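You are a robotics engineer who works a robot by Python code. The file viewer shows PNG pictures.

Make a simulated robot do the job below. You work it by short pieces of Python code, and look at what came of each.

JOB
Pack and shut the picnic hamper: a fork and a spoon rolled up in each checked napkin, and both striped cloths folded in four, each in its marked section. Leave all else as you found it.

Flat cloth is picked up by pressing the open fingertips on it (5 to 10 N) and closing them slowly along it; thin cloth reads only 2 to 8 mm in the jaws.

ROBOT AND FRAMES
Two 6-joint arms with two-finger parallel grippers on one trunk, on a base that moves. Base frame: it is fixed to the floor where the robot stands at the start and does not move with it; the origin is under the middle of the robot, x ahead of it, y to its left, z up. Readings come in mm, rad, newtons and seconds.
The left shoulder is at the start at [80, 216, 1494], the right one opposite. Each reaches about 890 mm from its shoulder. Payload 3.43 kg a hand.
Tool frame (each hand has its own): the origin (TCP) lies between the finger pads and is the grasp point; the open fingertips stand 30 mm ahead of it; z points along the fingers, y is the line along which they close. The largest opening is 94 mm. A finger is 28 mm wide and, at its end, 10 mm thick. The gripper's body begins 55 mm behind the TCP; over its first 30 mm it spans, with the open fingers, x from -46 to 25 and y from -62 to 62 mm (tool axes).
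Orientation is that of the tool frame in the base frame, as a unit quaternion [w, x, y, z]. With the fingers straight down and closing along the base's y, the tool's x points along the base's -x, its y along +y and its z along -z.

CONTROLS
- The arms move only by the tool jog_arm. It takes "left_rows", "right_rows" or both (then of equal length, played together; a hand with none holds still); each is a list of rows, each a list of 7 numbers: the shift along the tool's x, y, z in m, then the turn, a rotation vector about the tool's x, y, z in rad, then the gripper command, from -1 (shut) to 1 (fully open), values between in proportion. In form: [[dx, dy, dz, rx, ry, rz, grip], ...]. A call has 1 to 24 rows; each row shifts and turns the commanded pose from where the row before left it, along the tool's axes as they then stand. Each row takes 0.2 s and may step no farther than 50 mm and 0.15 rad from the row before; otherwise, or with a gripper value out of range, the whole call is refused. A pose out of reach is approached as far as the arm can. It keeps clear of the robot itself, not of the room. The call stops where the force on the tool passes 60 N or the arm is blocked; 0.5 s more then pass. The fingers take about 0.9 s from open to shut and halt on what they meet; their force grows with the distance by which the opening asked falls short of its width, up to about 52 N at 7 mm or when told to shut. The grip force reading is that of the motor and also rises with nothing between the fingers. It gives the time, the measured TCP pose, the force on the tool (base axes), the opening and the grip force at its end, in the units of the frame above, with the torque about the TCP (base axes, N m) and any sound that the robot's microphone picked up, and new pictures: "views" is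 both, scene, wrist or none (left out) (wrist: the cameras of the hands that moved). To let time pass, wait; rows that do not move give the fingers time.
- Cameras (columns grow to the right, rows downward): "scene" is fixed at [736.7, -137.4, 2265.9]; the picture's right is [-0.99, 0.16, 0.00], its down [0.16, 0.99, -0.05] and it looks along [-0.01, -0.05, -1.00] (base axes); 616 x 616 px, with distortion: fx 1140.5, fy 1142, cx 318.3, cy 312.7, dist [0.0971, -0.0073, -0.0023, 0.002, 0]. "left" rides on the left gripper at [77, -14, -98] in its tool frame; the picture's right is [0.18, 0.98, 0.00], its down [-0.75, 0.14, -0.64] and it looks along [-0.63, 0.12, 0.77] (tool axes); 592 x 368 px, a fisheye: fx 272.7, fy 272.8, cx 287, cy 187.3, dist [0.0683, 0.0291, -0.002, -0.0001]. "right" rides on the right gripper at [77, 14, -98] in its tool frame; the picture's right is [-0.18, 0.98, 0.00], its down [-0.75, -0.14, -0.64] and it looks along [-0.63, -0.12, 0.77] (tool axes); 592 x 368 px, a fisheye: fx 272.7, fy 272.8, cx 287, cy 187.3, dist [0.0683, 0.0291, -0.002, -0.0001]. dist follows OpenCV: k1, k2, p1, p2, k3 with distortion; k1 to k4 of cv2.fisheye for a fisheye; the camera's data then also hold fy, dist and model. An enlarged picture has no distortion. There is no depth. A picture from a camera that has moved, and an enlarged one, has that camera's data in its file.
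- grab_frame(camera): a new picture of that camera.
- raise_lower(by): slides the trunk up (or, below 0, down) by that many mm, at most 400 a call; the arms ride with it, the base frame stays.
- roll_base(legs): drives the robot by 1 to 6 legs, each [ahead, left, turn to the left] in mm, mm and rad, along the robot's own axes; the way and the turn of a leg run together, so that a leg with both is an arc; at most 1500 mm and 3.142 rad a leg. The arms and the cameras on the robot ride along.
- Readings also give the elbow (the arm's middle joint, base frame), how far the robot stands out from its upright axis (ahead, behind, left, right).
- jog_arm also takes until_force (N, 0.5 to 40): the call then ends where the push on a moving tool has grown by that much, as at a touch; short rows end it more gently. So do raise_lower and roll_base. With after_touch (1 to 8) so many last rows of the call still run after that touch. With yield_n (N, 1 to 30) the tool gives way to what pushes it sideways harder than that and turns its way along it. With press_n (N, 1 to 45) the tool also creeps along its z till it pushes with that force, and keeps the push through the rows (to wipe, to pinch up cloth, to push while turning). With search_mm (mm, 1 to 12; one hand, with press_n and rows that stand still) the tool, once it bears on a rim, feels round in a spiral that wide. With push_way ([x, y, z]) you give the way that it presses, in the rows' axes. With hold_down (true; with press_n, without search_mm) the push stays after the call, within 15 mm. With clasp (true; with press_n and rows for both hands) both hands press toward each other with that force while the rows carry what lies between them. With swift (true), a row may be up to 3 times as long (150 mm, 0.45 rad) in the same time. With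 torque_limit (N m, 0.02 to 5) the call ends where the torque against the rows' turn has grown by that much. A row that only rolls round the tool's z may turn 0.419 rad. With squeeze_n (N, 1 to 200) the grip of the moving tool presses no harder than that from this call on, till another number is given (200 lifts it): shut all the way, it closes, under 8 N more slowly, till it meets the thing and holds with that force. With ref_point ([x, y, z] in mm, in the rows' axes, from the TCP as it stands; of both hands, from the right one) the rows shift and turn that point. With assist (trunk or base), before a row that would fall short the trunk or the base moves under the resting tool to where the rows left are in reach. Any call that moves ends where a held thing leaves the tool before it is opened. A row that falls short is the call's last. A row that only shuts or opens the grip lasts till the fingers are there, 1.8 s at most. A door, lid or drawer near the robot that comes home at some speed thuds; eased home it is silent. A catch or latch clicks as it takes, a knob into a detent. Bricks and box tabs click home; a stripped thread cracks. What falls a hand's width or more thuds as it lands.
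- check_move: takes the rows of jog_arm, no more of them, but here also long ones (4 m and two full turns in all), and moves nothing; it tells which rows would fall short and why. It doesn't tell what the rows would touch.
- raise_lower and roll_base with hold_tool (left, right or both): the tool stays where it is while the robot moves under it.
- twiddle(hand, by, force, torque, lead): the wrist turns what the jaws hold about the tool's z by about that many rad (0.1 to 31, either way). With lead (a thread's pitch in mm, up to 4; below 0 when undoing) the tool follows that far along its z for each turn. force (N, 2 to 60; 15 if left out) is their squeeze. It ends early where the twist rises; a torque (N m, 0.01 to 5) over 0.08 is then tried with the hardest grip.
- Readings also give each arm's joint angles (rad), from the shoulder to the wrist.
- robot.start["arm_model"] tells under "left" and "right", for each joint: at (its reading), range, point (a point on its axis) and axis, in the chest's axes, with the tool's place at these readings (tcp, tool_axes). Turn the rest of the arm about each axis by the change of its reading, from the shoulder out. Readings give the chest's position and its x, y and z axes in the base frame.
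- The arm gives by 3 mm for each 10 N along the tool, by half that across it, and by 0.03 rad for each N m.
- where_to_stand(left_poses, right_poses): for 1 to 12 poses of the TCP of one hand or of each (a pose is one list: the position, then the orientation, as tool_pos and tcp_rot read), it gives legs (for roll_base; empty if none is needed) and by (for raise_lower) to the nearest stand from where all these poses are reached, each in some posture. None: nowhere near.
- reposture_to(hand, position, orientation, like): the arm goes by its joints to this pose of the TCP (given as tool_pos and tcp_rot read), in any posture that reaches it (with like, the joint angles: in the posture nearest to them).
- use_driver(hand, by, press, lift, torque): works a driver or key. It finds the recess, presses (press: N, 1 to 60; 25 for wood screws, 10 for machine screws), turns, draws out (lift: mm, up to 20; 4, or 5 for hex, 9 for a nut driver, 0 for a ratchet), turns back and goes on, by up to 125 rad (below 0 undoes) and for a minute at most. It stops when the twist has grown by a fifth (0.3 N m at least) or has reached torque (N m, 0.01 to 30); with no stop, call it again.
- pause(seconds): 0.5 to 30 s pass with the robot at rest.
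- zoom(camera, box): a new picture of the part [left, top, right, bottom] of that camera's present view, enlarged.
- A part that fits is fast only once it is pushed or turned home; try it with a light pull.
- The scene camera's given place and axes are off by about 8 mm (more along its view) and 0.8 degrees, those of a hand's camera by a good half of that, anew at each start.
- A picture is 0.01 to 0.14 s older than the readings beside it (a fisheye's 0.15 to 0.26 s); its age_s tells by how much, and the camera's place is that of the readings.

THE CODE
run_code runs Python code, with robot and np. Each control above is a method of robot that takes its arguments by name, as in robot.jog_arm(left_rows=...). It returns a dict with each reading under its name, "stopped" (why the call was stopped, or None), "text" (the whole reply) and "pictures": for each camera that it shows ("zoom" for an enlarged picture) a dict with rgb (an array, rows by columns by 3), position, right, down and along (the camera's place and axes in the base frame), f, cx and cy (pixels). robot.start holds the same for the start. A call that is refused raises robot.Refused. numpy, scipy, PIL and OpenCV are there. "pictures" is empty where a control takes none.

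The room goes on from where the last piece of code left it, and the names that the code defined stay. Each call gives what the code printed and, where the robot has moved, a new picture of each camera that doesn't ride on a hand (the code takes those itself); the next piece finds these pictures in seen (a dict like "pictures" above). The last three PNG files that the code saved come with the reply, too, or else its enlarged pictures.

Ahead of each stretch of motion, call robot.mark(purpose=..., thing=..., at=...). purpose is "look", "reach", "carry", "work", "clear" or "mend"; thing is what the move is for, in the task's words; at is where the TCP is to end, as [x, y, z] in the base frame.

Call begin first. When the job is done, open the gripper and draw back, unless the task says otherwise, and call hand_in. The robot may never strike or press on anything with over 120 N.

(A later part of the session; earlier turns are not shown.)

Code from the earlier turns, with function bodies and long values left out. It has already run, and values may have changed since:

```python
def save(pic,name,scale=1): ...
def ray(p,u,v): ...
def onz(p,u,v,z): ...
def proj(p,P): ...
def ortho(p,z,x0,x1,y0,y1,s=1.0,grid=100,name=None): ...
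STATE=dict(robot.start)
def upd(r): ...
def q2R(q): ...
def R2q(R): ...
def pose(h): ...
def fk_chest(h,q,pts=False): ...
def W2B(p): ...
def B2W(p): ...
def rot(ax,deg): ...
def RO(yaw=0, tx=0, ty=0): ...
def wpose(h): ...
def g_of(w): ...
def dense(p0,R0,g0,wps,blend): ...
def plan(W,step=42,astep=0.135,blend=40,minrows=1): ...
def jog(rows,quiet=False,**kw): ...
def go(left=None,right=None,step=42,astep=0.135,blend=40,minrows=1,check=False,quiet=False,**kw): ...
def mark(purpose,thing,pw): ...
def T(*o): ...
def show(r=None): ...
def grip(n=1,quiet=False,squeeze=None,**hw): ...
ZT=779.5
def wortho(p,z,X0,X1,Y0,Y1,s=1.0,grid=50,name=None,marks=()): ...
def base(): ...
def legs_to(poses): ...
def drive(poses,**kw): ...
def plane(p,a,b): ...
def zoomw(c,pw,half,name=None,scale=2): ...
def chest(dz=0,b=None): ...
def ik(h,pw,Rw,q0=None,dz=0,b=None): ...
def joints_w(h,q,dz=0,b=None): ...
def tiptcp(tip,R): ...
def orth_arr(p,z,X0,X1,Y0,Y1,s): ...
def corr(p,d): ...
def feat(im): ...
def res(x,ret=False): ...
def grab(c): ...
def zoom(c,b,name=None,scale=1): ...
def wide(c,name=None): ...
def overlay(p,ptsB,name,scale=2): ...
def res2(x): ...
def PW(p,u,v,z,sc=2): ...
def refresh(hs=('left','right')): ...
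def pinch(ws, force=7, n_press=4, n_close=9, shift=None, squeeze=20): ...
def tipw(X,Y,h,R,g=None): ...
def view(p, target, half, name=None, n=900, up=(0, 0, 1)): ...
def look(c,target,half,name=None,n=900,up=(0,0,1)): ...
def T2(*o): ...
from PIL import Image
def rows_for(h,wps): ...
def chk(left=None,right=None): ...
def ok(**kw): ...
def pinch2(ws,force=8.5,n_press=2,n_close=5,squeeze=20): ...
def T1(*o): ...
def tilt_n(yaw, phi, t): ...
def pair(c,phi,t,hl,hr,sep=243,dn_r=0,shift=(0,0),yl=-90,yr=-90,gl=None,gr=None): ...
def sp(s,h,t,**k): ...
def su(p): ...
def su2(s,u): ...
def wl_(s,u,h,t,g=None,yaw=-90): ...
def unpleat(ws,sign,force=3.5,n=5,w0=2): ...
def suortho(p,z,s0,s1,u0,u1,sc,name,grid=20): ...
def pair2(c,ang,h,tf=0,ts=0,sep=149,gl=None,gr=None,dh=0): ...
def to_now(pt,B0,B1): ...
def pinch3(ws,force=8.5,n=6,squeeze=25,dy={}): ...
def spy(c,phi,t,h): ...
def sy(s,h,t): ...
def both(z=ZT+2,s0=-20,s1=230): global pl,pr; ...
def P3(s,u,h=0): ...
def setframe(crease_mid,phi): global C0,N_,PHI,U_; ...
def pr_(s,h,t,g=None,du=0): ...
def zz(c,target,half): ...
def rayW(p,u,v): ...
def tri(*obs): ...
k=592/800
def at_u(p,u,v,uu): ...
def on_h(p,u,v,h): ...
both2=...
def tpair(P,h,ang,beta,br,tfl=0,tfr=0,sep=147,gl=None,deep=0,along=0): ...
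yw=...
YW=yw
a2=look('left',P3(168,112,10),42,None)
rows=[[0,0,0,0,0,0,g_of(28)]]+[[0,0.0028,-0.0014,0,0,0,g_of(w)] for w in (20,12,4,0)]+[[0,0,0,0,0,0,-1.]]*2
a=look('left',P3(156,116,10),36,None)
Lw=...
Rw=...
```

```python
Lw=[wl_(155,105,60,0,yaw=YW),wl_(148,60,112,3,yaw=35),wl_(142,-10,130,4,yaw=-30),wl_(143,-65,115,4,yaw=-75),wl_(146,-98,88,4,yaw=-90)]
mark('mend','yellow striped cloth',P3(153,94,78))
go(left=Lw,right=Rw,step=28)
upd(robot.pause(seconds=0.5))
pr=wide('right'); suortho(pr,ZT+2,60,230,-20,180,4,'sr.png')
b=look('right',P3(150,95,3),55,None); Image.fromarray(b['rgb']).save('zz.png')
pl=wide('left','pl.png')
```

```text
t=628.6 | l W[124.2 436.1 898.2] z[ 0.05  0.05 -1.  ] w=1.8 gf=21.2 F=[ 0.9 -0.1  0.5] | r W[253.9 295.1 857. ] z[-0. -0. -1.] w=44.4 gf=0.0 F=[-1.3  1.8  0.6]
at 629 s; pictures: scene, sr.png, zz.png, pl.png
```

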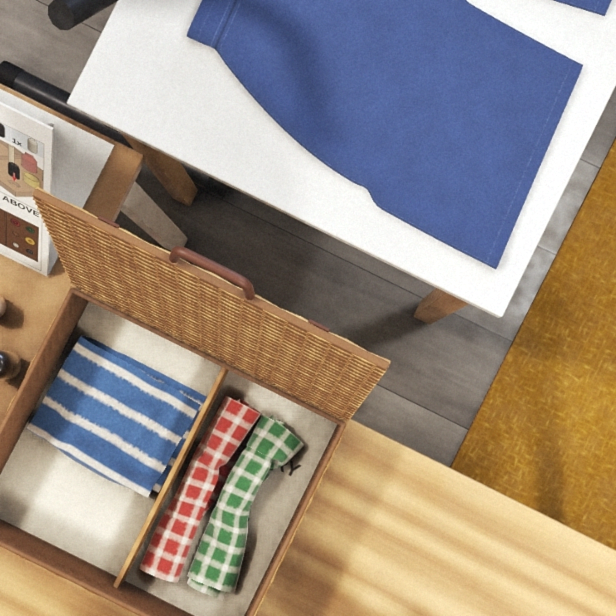

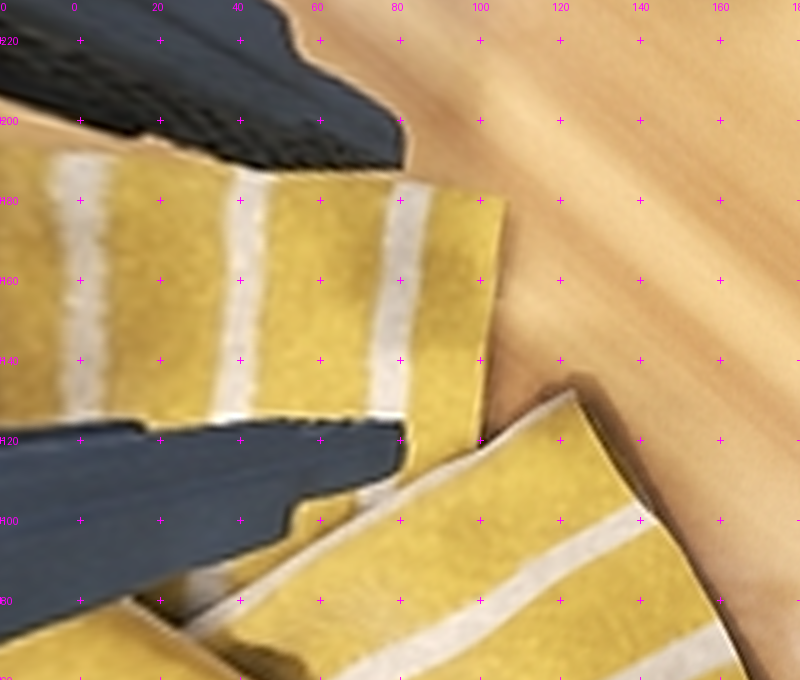

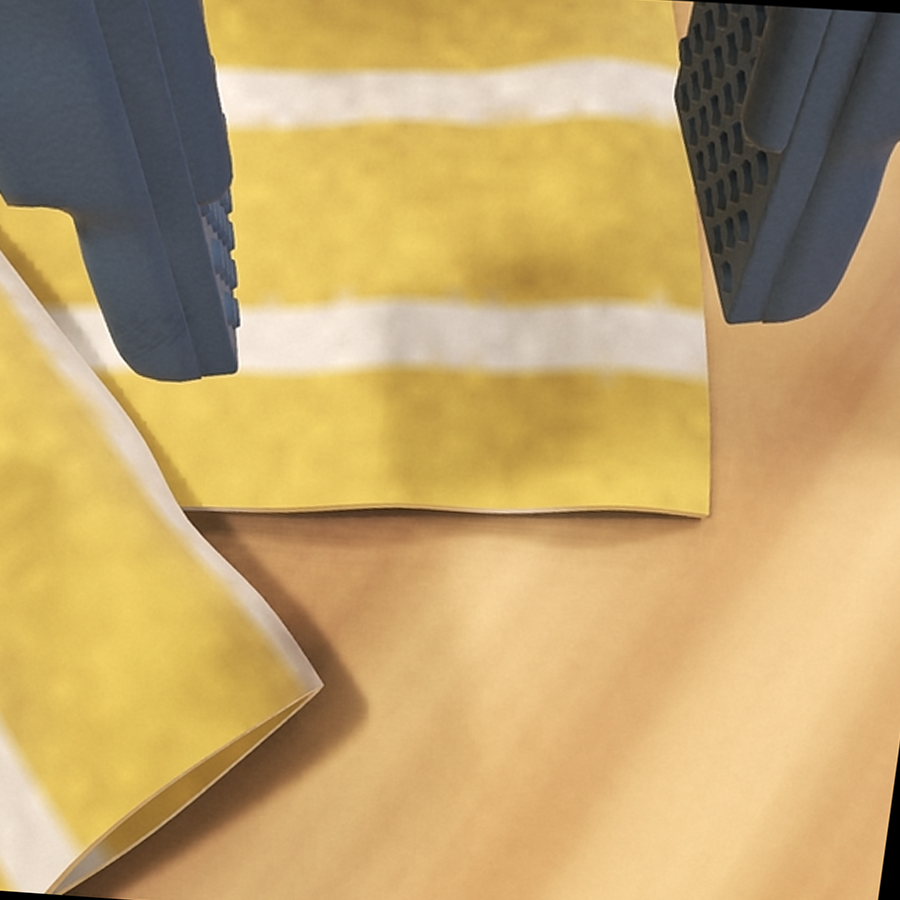

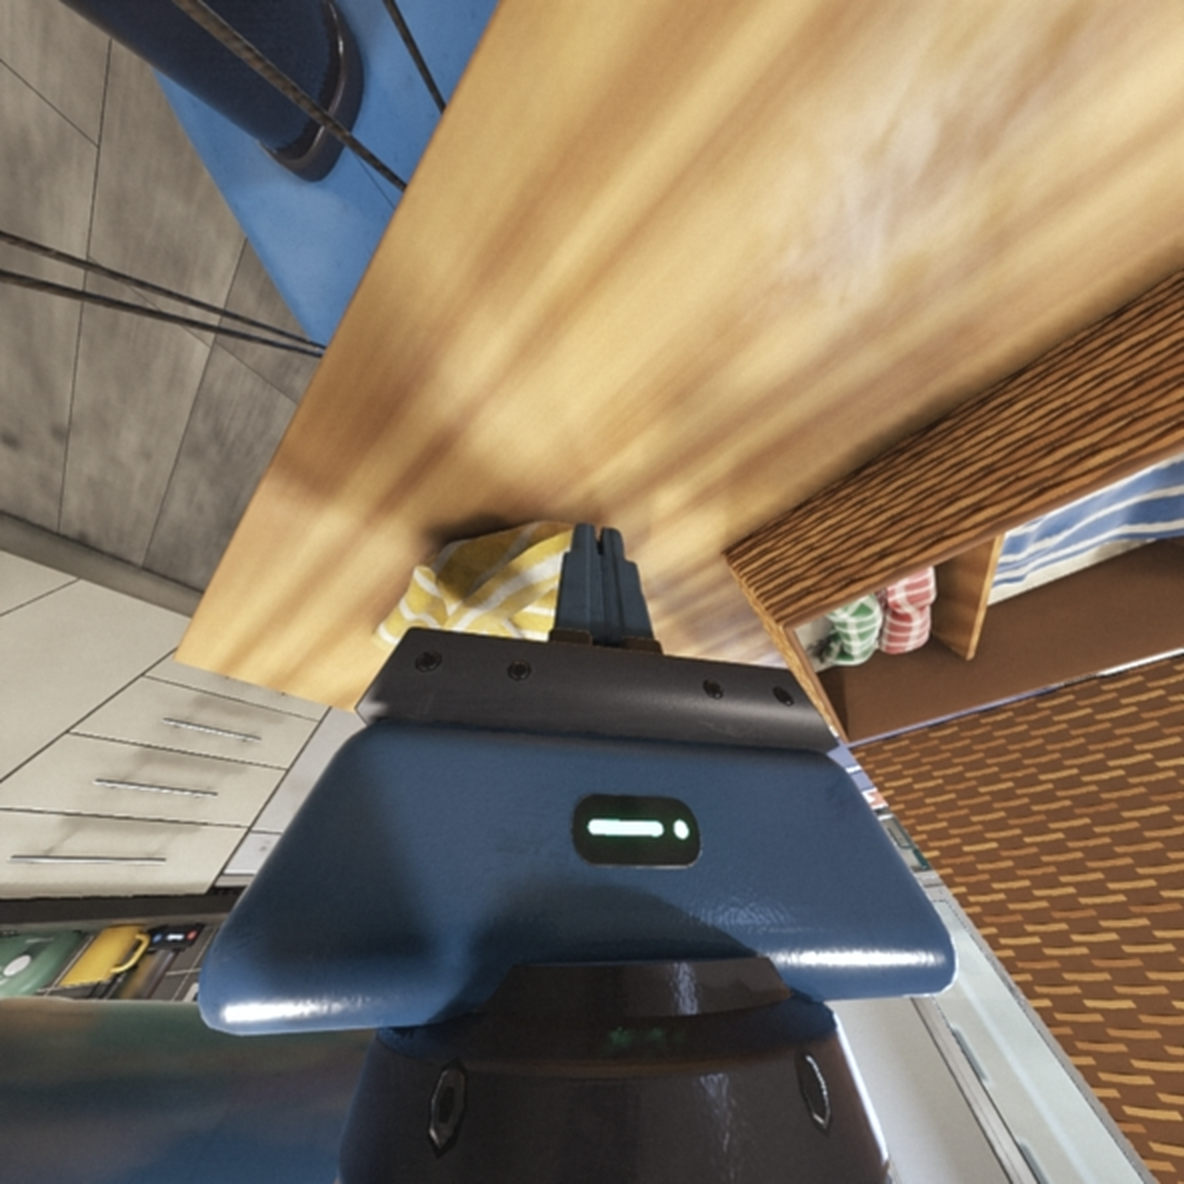

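```python
mark('mend','yellow striped cloth',P3(154,90,32))
go(right=[wl_(154,90,15,0,g_of(44),yaw=84),wl_(154,90,3.5,0,g_of(44),yaw=84)],step=18,blend=5)
r=pinch({'right':44},force=9,n_press=3,n_close=6)
upd(robot.pause(seconds=0.5)); show()
b=look('right',P3(154,95,8),42,None); Image.fromarray(b['rgb']).resize((700,700)).save('zz.png')
```

```text
t=630.3 | l W[124.4 436.5 898. ] z[ 0.05  0.05 -1.  ] w=1.8 gf=21.5 F=[ 0.5 -0.2 -1.4] | r W[253.6 299.8 813.4] z[ 0. -0. -1.] w=44.4 gf=0.0 F=[-1.9  2.   0.1] 
t=643.6 | l W[123.5 436.5 898.3] z[ 0.06  0.05 -1.  ] w=1.8 gf=21.8 F=[ 0.3  0.8 -0.8] | r W[254.5 300.1 811.3] z[ 0.01 -0.   -1.  ] w=0.0 gf=2.8 F=[-2.3  1.3  7.6] 
   {'left_mean force': [0.32, -0.66, -0.84], 'right_mean force': [2.64, 1.16, 8.79]}
t=644.1 | l W[123.5 436.5 898.4] z[ 0.06  0.05 -1.  ] w=1.8 gf=21.6 F=[ 0.3  0.7 -0.9] | r W[254.5 300.2 811.3] z[ 0.01 -0.   -1.  ] w=0.0 gf=3.1 F=[-2.4  1.1  8.3]
at 644 s; pictures: scene, zz.png
```

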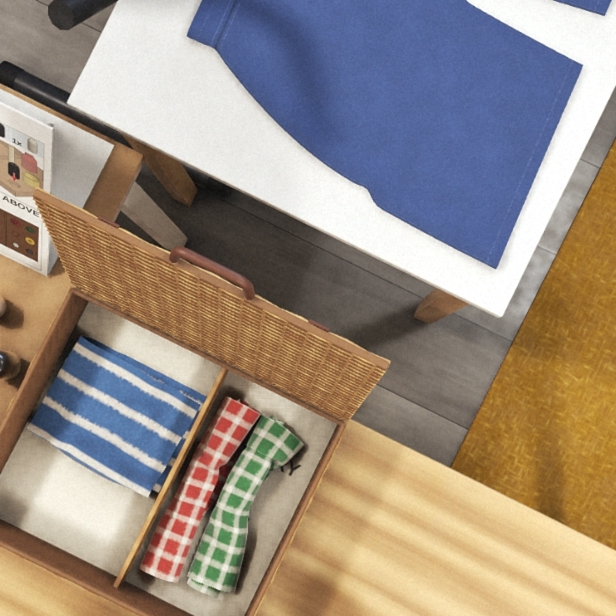

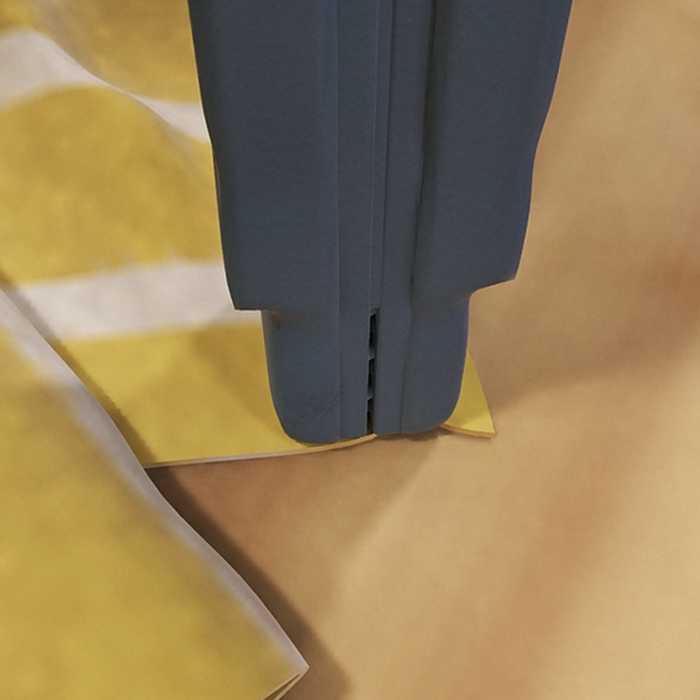

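```python
go(right=[wl_(154,90,12,0,g_of(0),yaw=84),wl_(150,90,26,0,g_of(48),yaw=84)],step=12,blend=4)
upd(robot.pause(seconds=0.6))
pr=wide('right'); suortho(pr,ZT+2,60,230,-20,180,4,'sr.png')
b=look('right',P3(148,95,3),50,None); Image.fromarray(b['rgb']).save('zz.png')
```

```text
t=645.2 | l W[124.3 436.4 898.2] z[ 0.05  0.05 -1.  ] w=1.8 gf=21.3 F=[ 0.   0.5 -0.9] | r W[248.8 295.5 831. ] z[-0.  0. -1.] w=48.6 gf=0.1 F=[-0.8  0.4 -1. ]
at 646 s; pictures: scene, sr.png, zz.png
```

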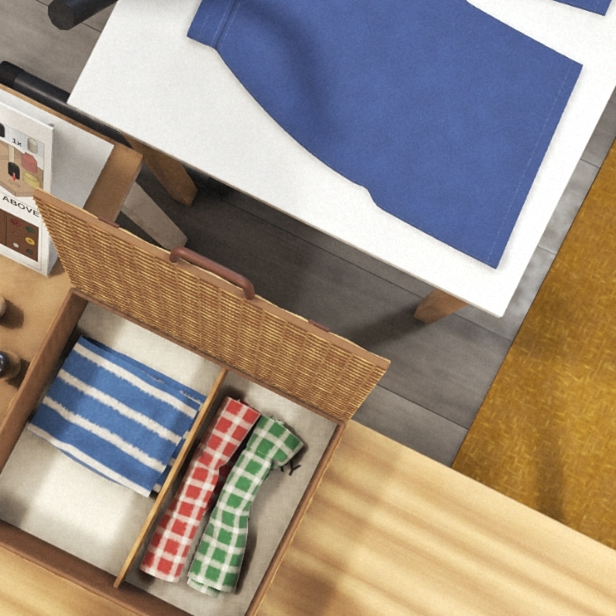

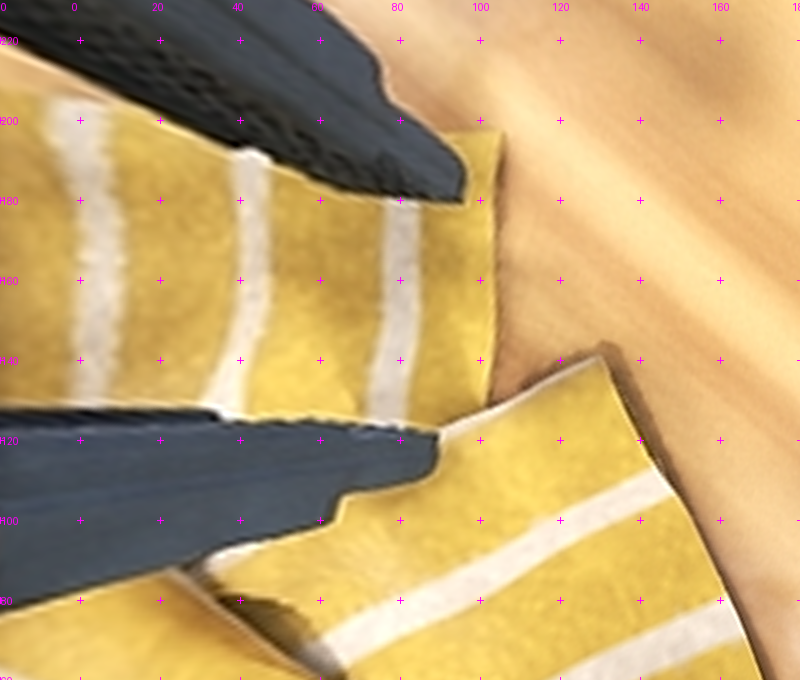

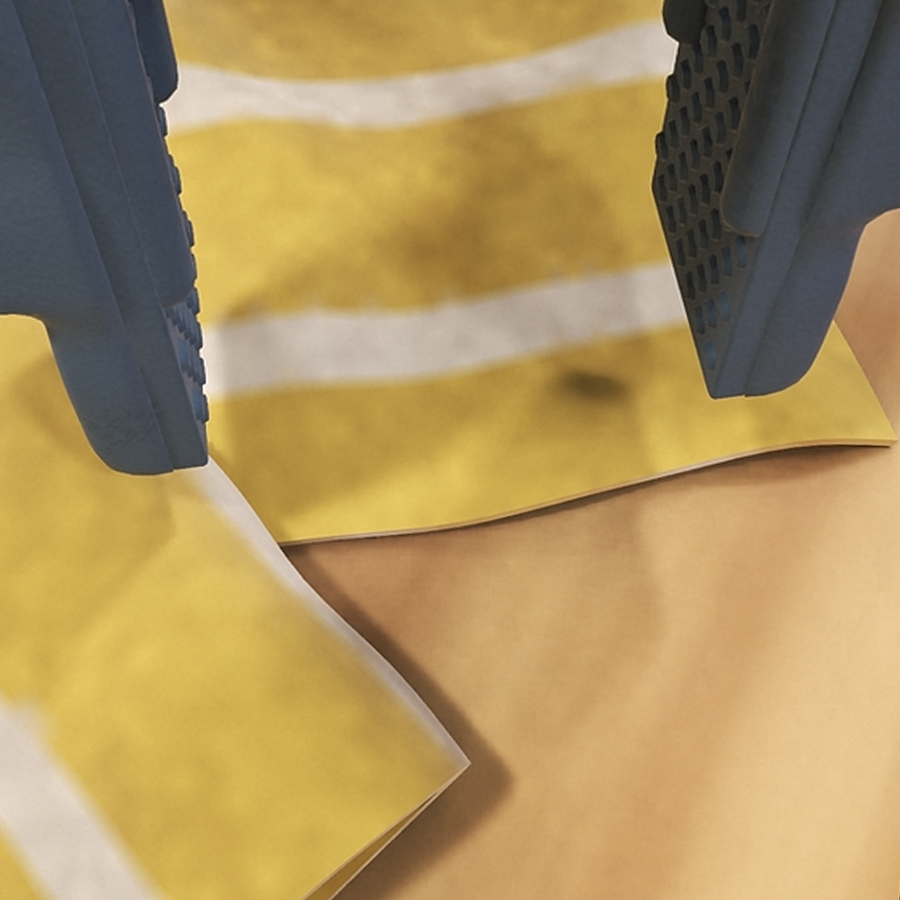

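```python
print(on_h(b,895,443,1))
mark('mend','yellow striped cloth',P3(169,91,32))
go(right=[wl_(168,91,14,-0.4,g_of(46),yaw=86),wl_(168,91,3.5,-0.4,g_of(46),yaw=86)],step=14,blend=5)
upd(robot.pause(seconds=0.5))
b=look('right',P3(168,95,5),45,None)
r=pinch({'right':46},force=9,n_press=3,n_close=6)
upd(robot.pause(seconds=0.5)); show()
b2=look('right',P3(168,95,8),42,None); Image.fromarray(np.hstack([b['rgb'],b2['rgb']])).resize((1400,700)).save('zz.png')
```

```text
[197.2 105.6]
t=646.6 | l W[124.4 436.5 898. ] z[ 0.05  0.05 -1.  ] w=1.8 gf=21.2 F=[-0.2 -0.6 -0.1] | r W[264.8 307.4 813. ] z[-0.01 -0.   -1.  ] w=45.5 gf=0.1 F=[-1.3  0.3  0.6] 
t=651.9 | l W[123.3 436.4 898.4] z[ 0.06  0.05 -1.  ] w=1.8 gf=21.4 F=[ 0.3  0.5 -1.6] | r W[264.6 307.3 811.2] z[-0. -0. -1.] w=2.4 gf=21.9 F=[-3.   0.2  8.4] 
   {'left_mean force': [0.43, 0.21, -0.81], 'right_mean force': [1.63, 1.55, 8.45]}
t=652.4 | l W[123.4 436.5 898.4] z[ 0.06  0.05 -1.  ] w=1.8 gf=21.8 F=[ 0.3  0.5 -1.6] | r W[264.7 307.2 811.2] z[-0. -0. -1.] w=2.4 gf=21.4 F=[-3.1  0.2  8.4]
at 652 s; pictures: scene, zz.png
```

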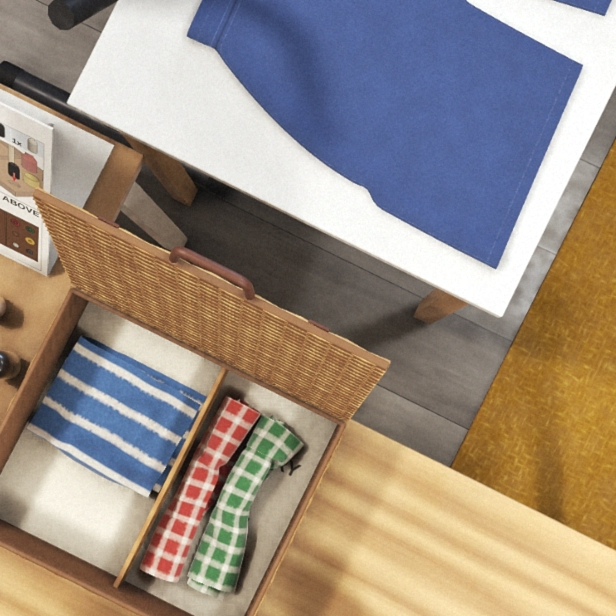

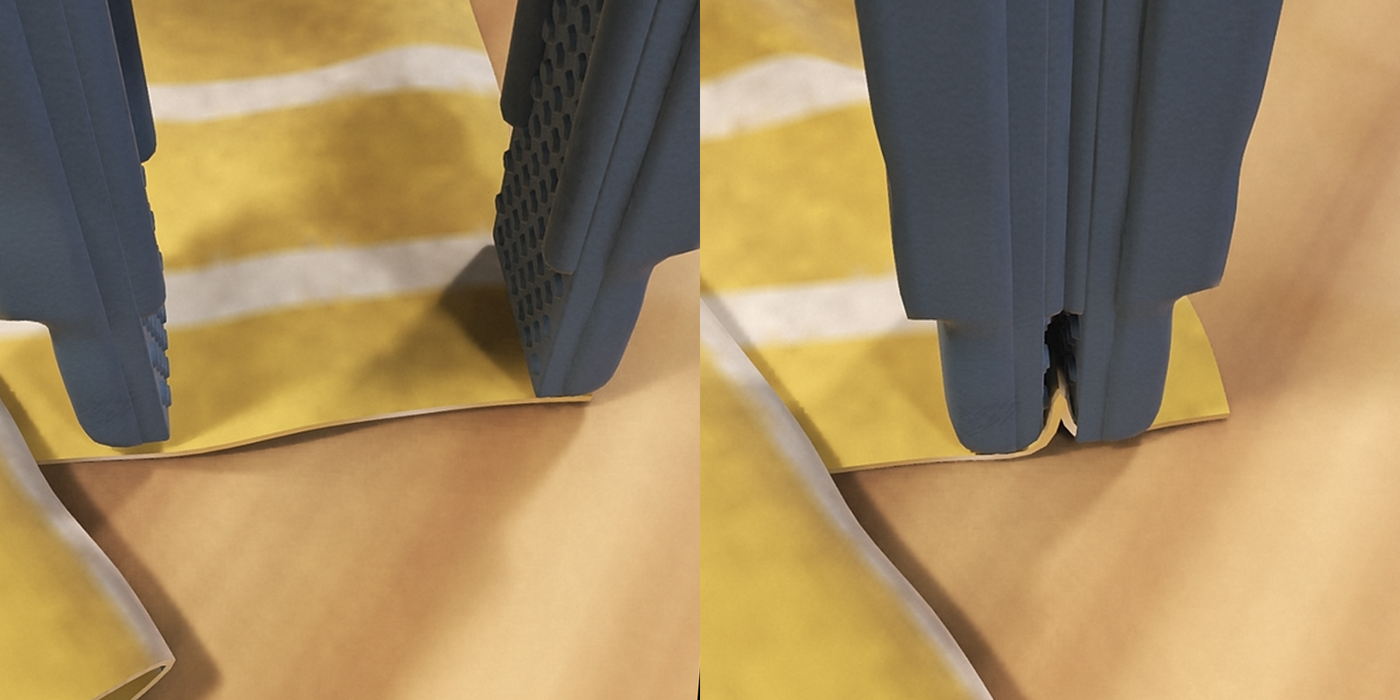

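```python
mark('mend','yellow striped cloth',np.array([320,280,1165.]))
r=upd(robot.raise_lower(by=100)); show(r); print(STATE['chest position'])
setframe((287,270),14.5)
def hp(s,h,t,dh=30,ul=-128,ur=122): return wl_(s,ul,h,t),wl_(s,ur,h-dh,t,yaw=90)
print(su(wpose('left')[0]),su(wpose('right')[0]))
for tt in (30,34,38):
    S=[(wl_(120,-175,255,14,yaw=-75),wl_(205,20,205,12,yaw=102)),(wl_(185,-150,335,tt-6,yaw=-84),wl_(222,85,298,tt-7,yaw=95)),hp(238,376,tt)]
    L_=[s[0] for s in S]; R_=[s[1] for s in S]
    if ok(left=L_,right=R_,step=32):
        go(left=L_,right=R_,step=32); TT=tt; break
upd(robot.pause(seconds=1.0))
z3=zoomw('right',P3(235,110,120),150); z4=zoomw('left',P3(235,-120,120),150)
Image.fromarray(np.hstack([z4['rgb'],z3['rgb']])).resize((1600,800),Image.LANCZOS).save('zz.png')
```

```text
t=654.2 | l W[124.6 436.3 997.4] z[ 0.05  0.05 -1.  ] w=1.8 gf=21.4 F=[-0.3 -1.  -0.9] | r W[264.7 307.4 906.1] z[-0.01 -0.   -1.  ] w=2.4 gf=21.5 F=[-2.6  0.9 -0.7] 
[1105.8, 633.0, 1499.2]
[  69.4 -201.7] [172.8 -41.8]
10 every row is in reach
t=657.0 | l W[ 291.1  402.8 1182.4] z[ 0.49  0.13 -0.86] w=1.8 gf=21.4 F=[-0.5  1.5 -0.4] | r W[ 354.   161.4 1151.9] z[ 0.49  0.12 -0.87] w=2.4 gf=22.2 F=[-2.4  1.7 -0.9]
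at 659 s; pictures: scene, zz.png
```

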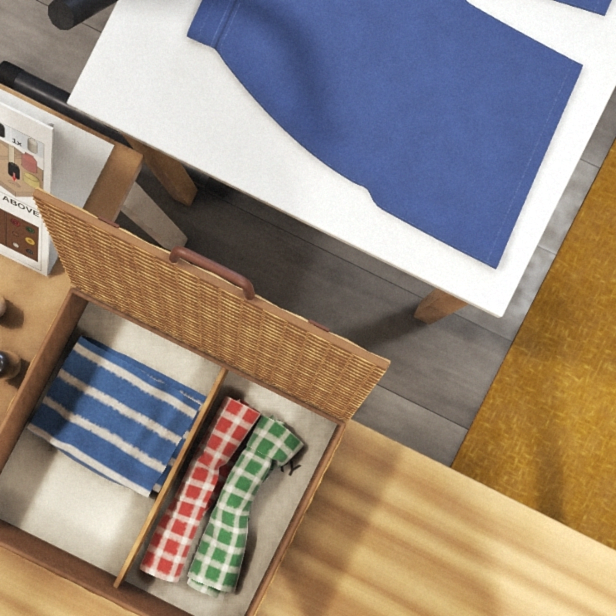

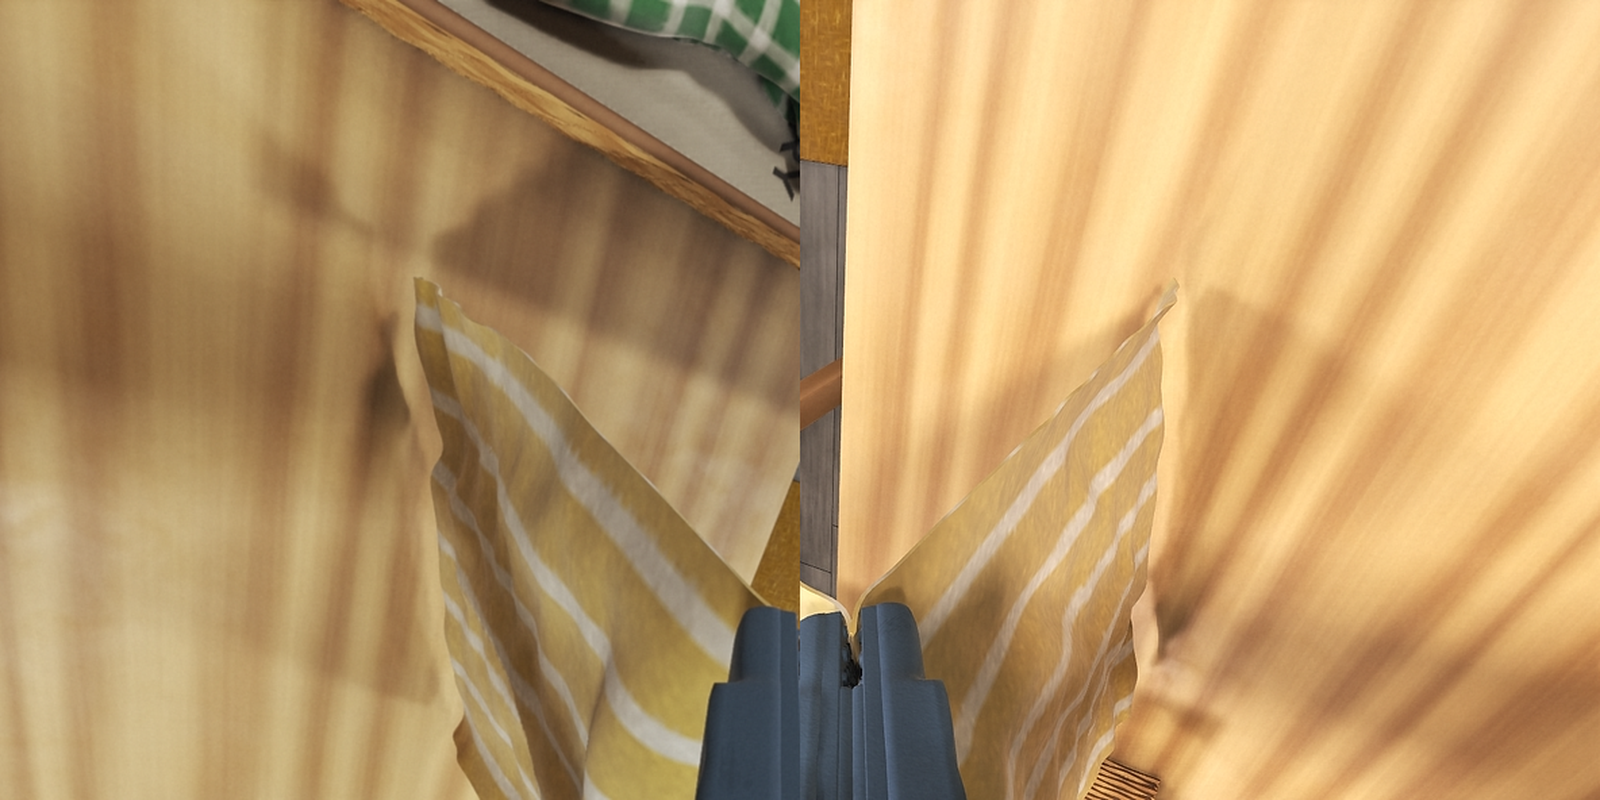

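```python
try:
    x,e=tri((z3,(1177-800)*k,280*k),(z4,455*k,735*k)); print('right bottom',su(x),x[2]-ZT,e)
    x,e=tri((z4,415*k,277*k),(z3,(1137-800)*k,690*k)); print('left bottom',su(x),x[2]-ZT,e)
except Exception as ex: print(ex)
S=[hp(200,356,29,dh=29),hp(140,318,27,dh=28),hp(62,243,20,dh=27),hp(-10,166,10,dh=26)]
L_=[s[0] for s in S]; R_=[s[1] for s in S]
if ok(left=L_,right=R_,step=24):
    mark('work','yellow striped cloth',P3(-15,0,182))
    go(left=L_,right=R_,step=24)
    upd(robot.pause(seconds=0.6))
    both2(ZT+2,-50,240,(-190,0),(0,190))
    z3=zoomw('right',P3(90,135,10),135); z4=zoomw('left',P3(90,-135,10),135)
    Image.fromarray(np.hstack([z4['rgb'],z3['rgb']])).resize((1600,800),Image.LANCZOS).save('zz.png')
```

```text
right bottom [228.9 134.2] 33.45570627469249 [3.9, 3.9]
left bottom [ 233.7 -130.7] 11.966745784423779 [1.0, 1.0]
14 every row is in reach
t=663.0 | l W[ 59.6 344.1 976.1] z[ 0.16  0.04 -0.99] w=1.8 gf=21.3 F=[ 0.5  0.6 -0.7] | r W[122.6 102.2 949.6] z[ 0.17  0.04 -0.99] w=2.4 gf=22.1 F=[0.  1.1 0.9]
at 664 s; pictures: scene, both.png, zz.png
```

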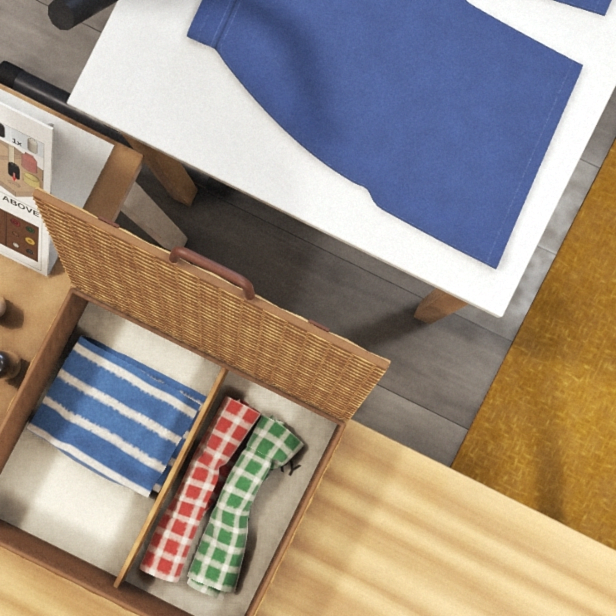

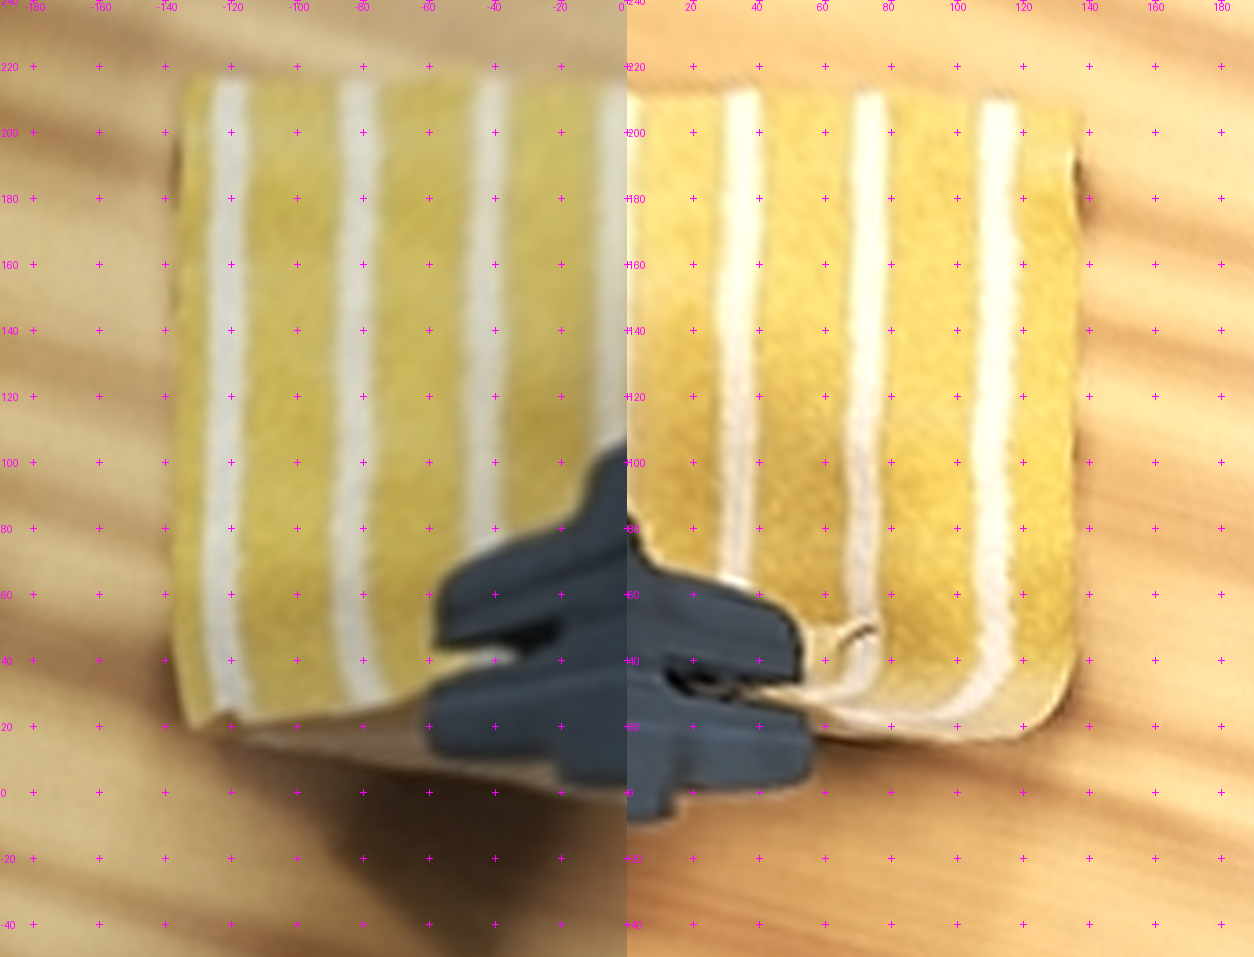

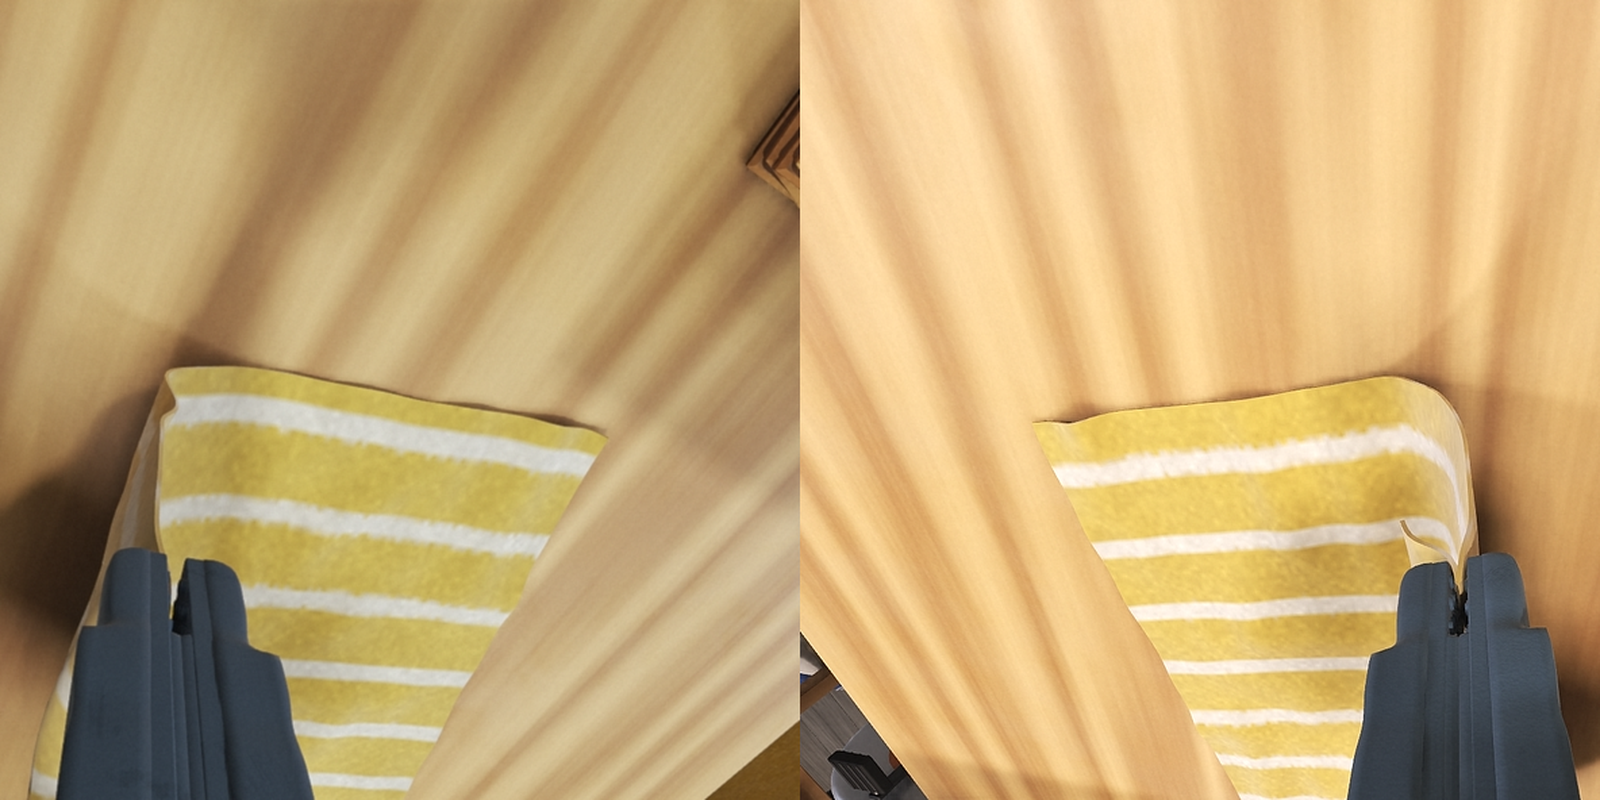

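```python
Lw=[wl_(35,-129,155,10),wl_(90,-130,135,10),wl_(145,-131,90,8),wl_(193,-131,35,2),wl_(200,-131,14,-4)]
Rw=[wl_(30,122,127,10,yaw=90),wl_(72,122.5,110,12,yaw=90),wl_(118,123,74,13,yaw=90),wl_(158,123,32,10,yaw=90),wl_(164,123,14,4,yaw=90)]
good=ok(left=Lw,right=Rw,step=22)
if not good:
    r=upd(robot.raise_lower(by=-60,hold_tool='both')); show(r); good=ok(left=Lw,right=Rw,step=22)
if good:
    mark('work','yellow striped cloth',P3(182,0,43))
    go(left=Lw,right=Rw,step=22)
    upd(robot.pause(seconds=0.6))
    both2(ZT+2,-10,250,(-190,-40),(40,190),3.6)
    a=look('left',P3(195,-132,5),48,None); b=look('right',P3(178,132,5),52,None)
    Image.fromarray(np.hstack([a['rgb'],b['rgb']])).resize((1400,700),Image.LANCZOS).save('zz.png')
```

```text
13 every row is in reach
t=666.9 | l W[270.4 401.3 823.9] z[-0.06 -0.02 -1.  ] w=1.8 gf=21.4 F=[ 0.2  1.  -0.9] | r W[294.4 144.8 822.9] z[ 0.07  0.02 -1.  ] w=2.4 gf=22.0 F=[-0.9  1.4  0.7]
at 668 s; pictures: scene, both.png, zz.png
```

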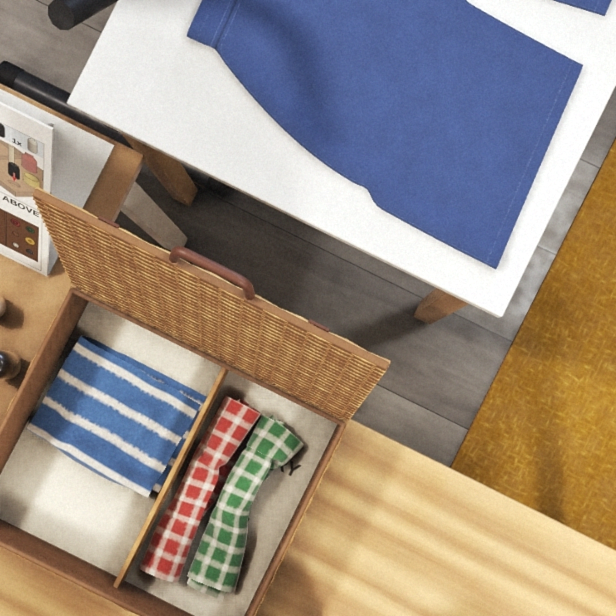

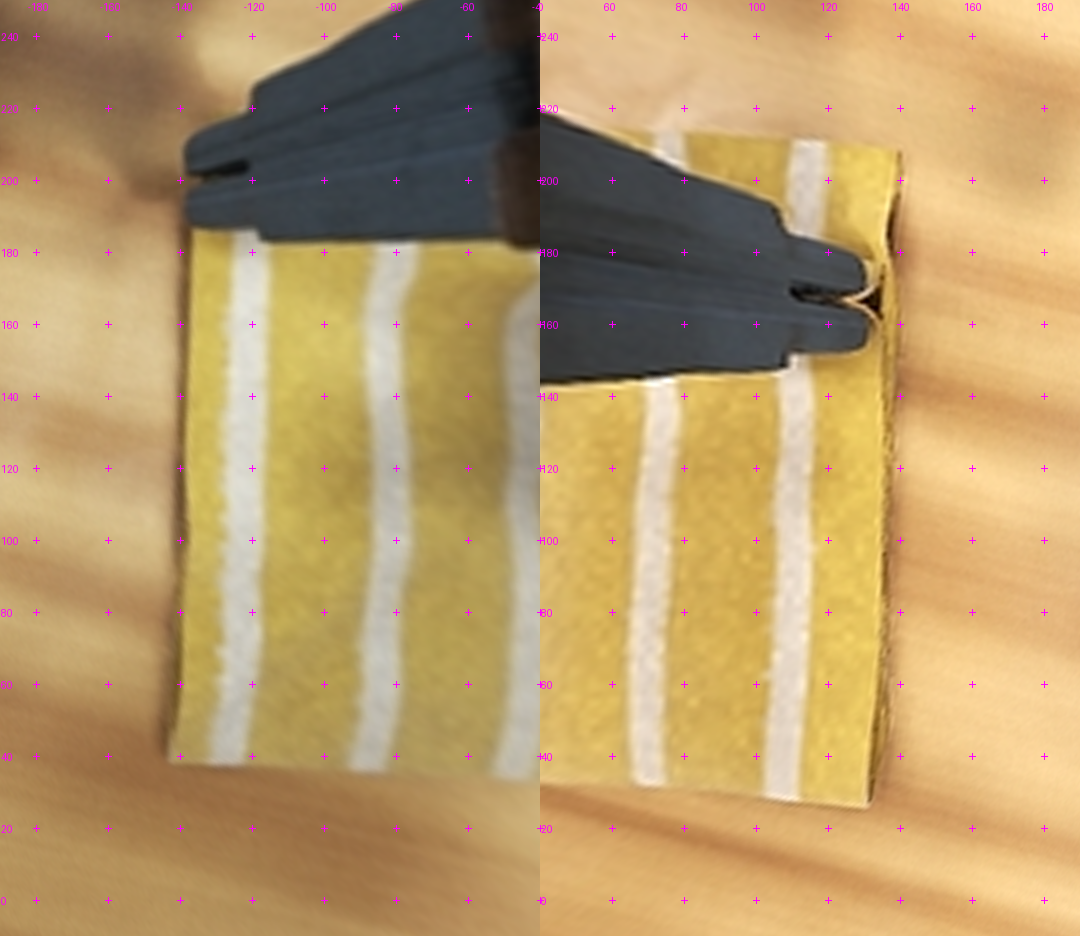

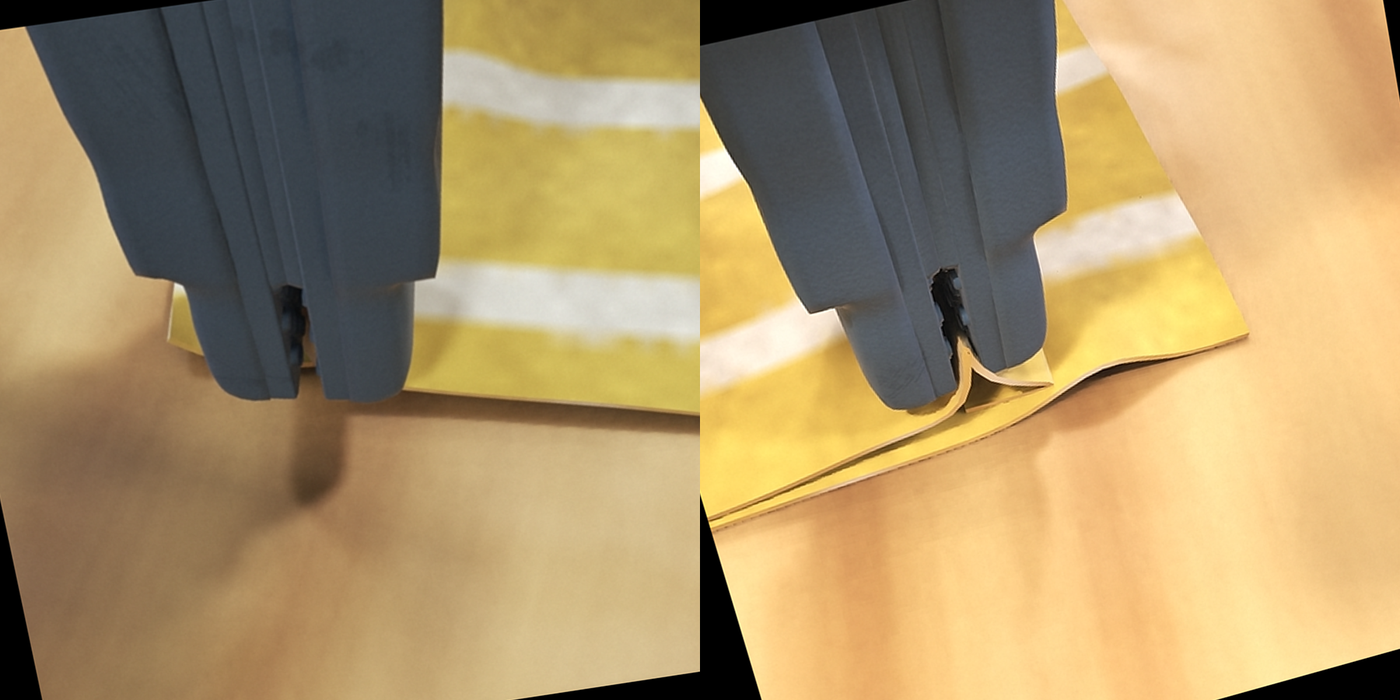

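```python
mark('work','yellow striped cloth',P3(197,0,33))
r=go(left=[wl_(200,-130.5,5,0)],right=[wl_(167,124,5,0,yaw=90)],step=8,minrows=2)
r=unpleat({'left':24,'right':36},{'left':1,'right':-1},force=6)
upd(robot.pause(seconds=0.5))
both2(ZT+2,-10,250,(-190,-40),(40,190),3.6)
a=look('left',P3(205,-132,5),48,None); b=look('right',P3(188,132,5),52,None)
Image.fromarray(np.hstack([a['rgb'],b['rgb']])).resize((1400,700),Image.LANCZOS).save('zz.png')
```

```text
t=668.7 | l W[270.  398.8 816.1] z[-0.01  0.   -1.  ] w=1.8 gf=21.5 F=[-0.9 -0.5  3.9] | r W[300.6 145.1 814.8] z[ 0.  0. -1.] w=2.4 gf=21.6 F=[-1.1  2.5  0.4] 
t=670.6 | l W[278.1 400.9 812.1] z[-0.01 -0.   -1.  ] w=24.1 gf=0.7 F=[-3.2 -0.   6.1] | r W[311.7 148.2 812.7] z[ 0.01  0.   -1.  ] w=35.3 gf=0.1 F=[-4.   3.   2.2] 
   {'right hand out of reach, approached as far as the arm can': 'row 5 (row 5: the arm is stretched; short by 2.0 mm and 0.0 rad)'}
at 671 s; pictures: scene, both.png, zz.png
```

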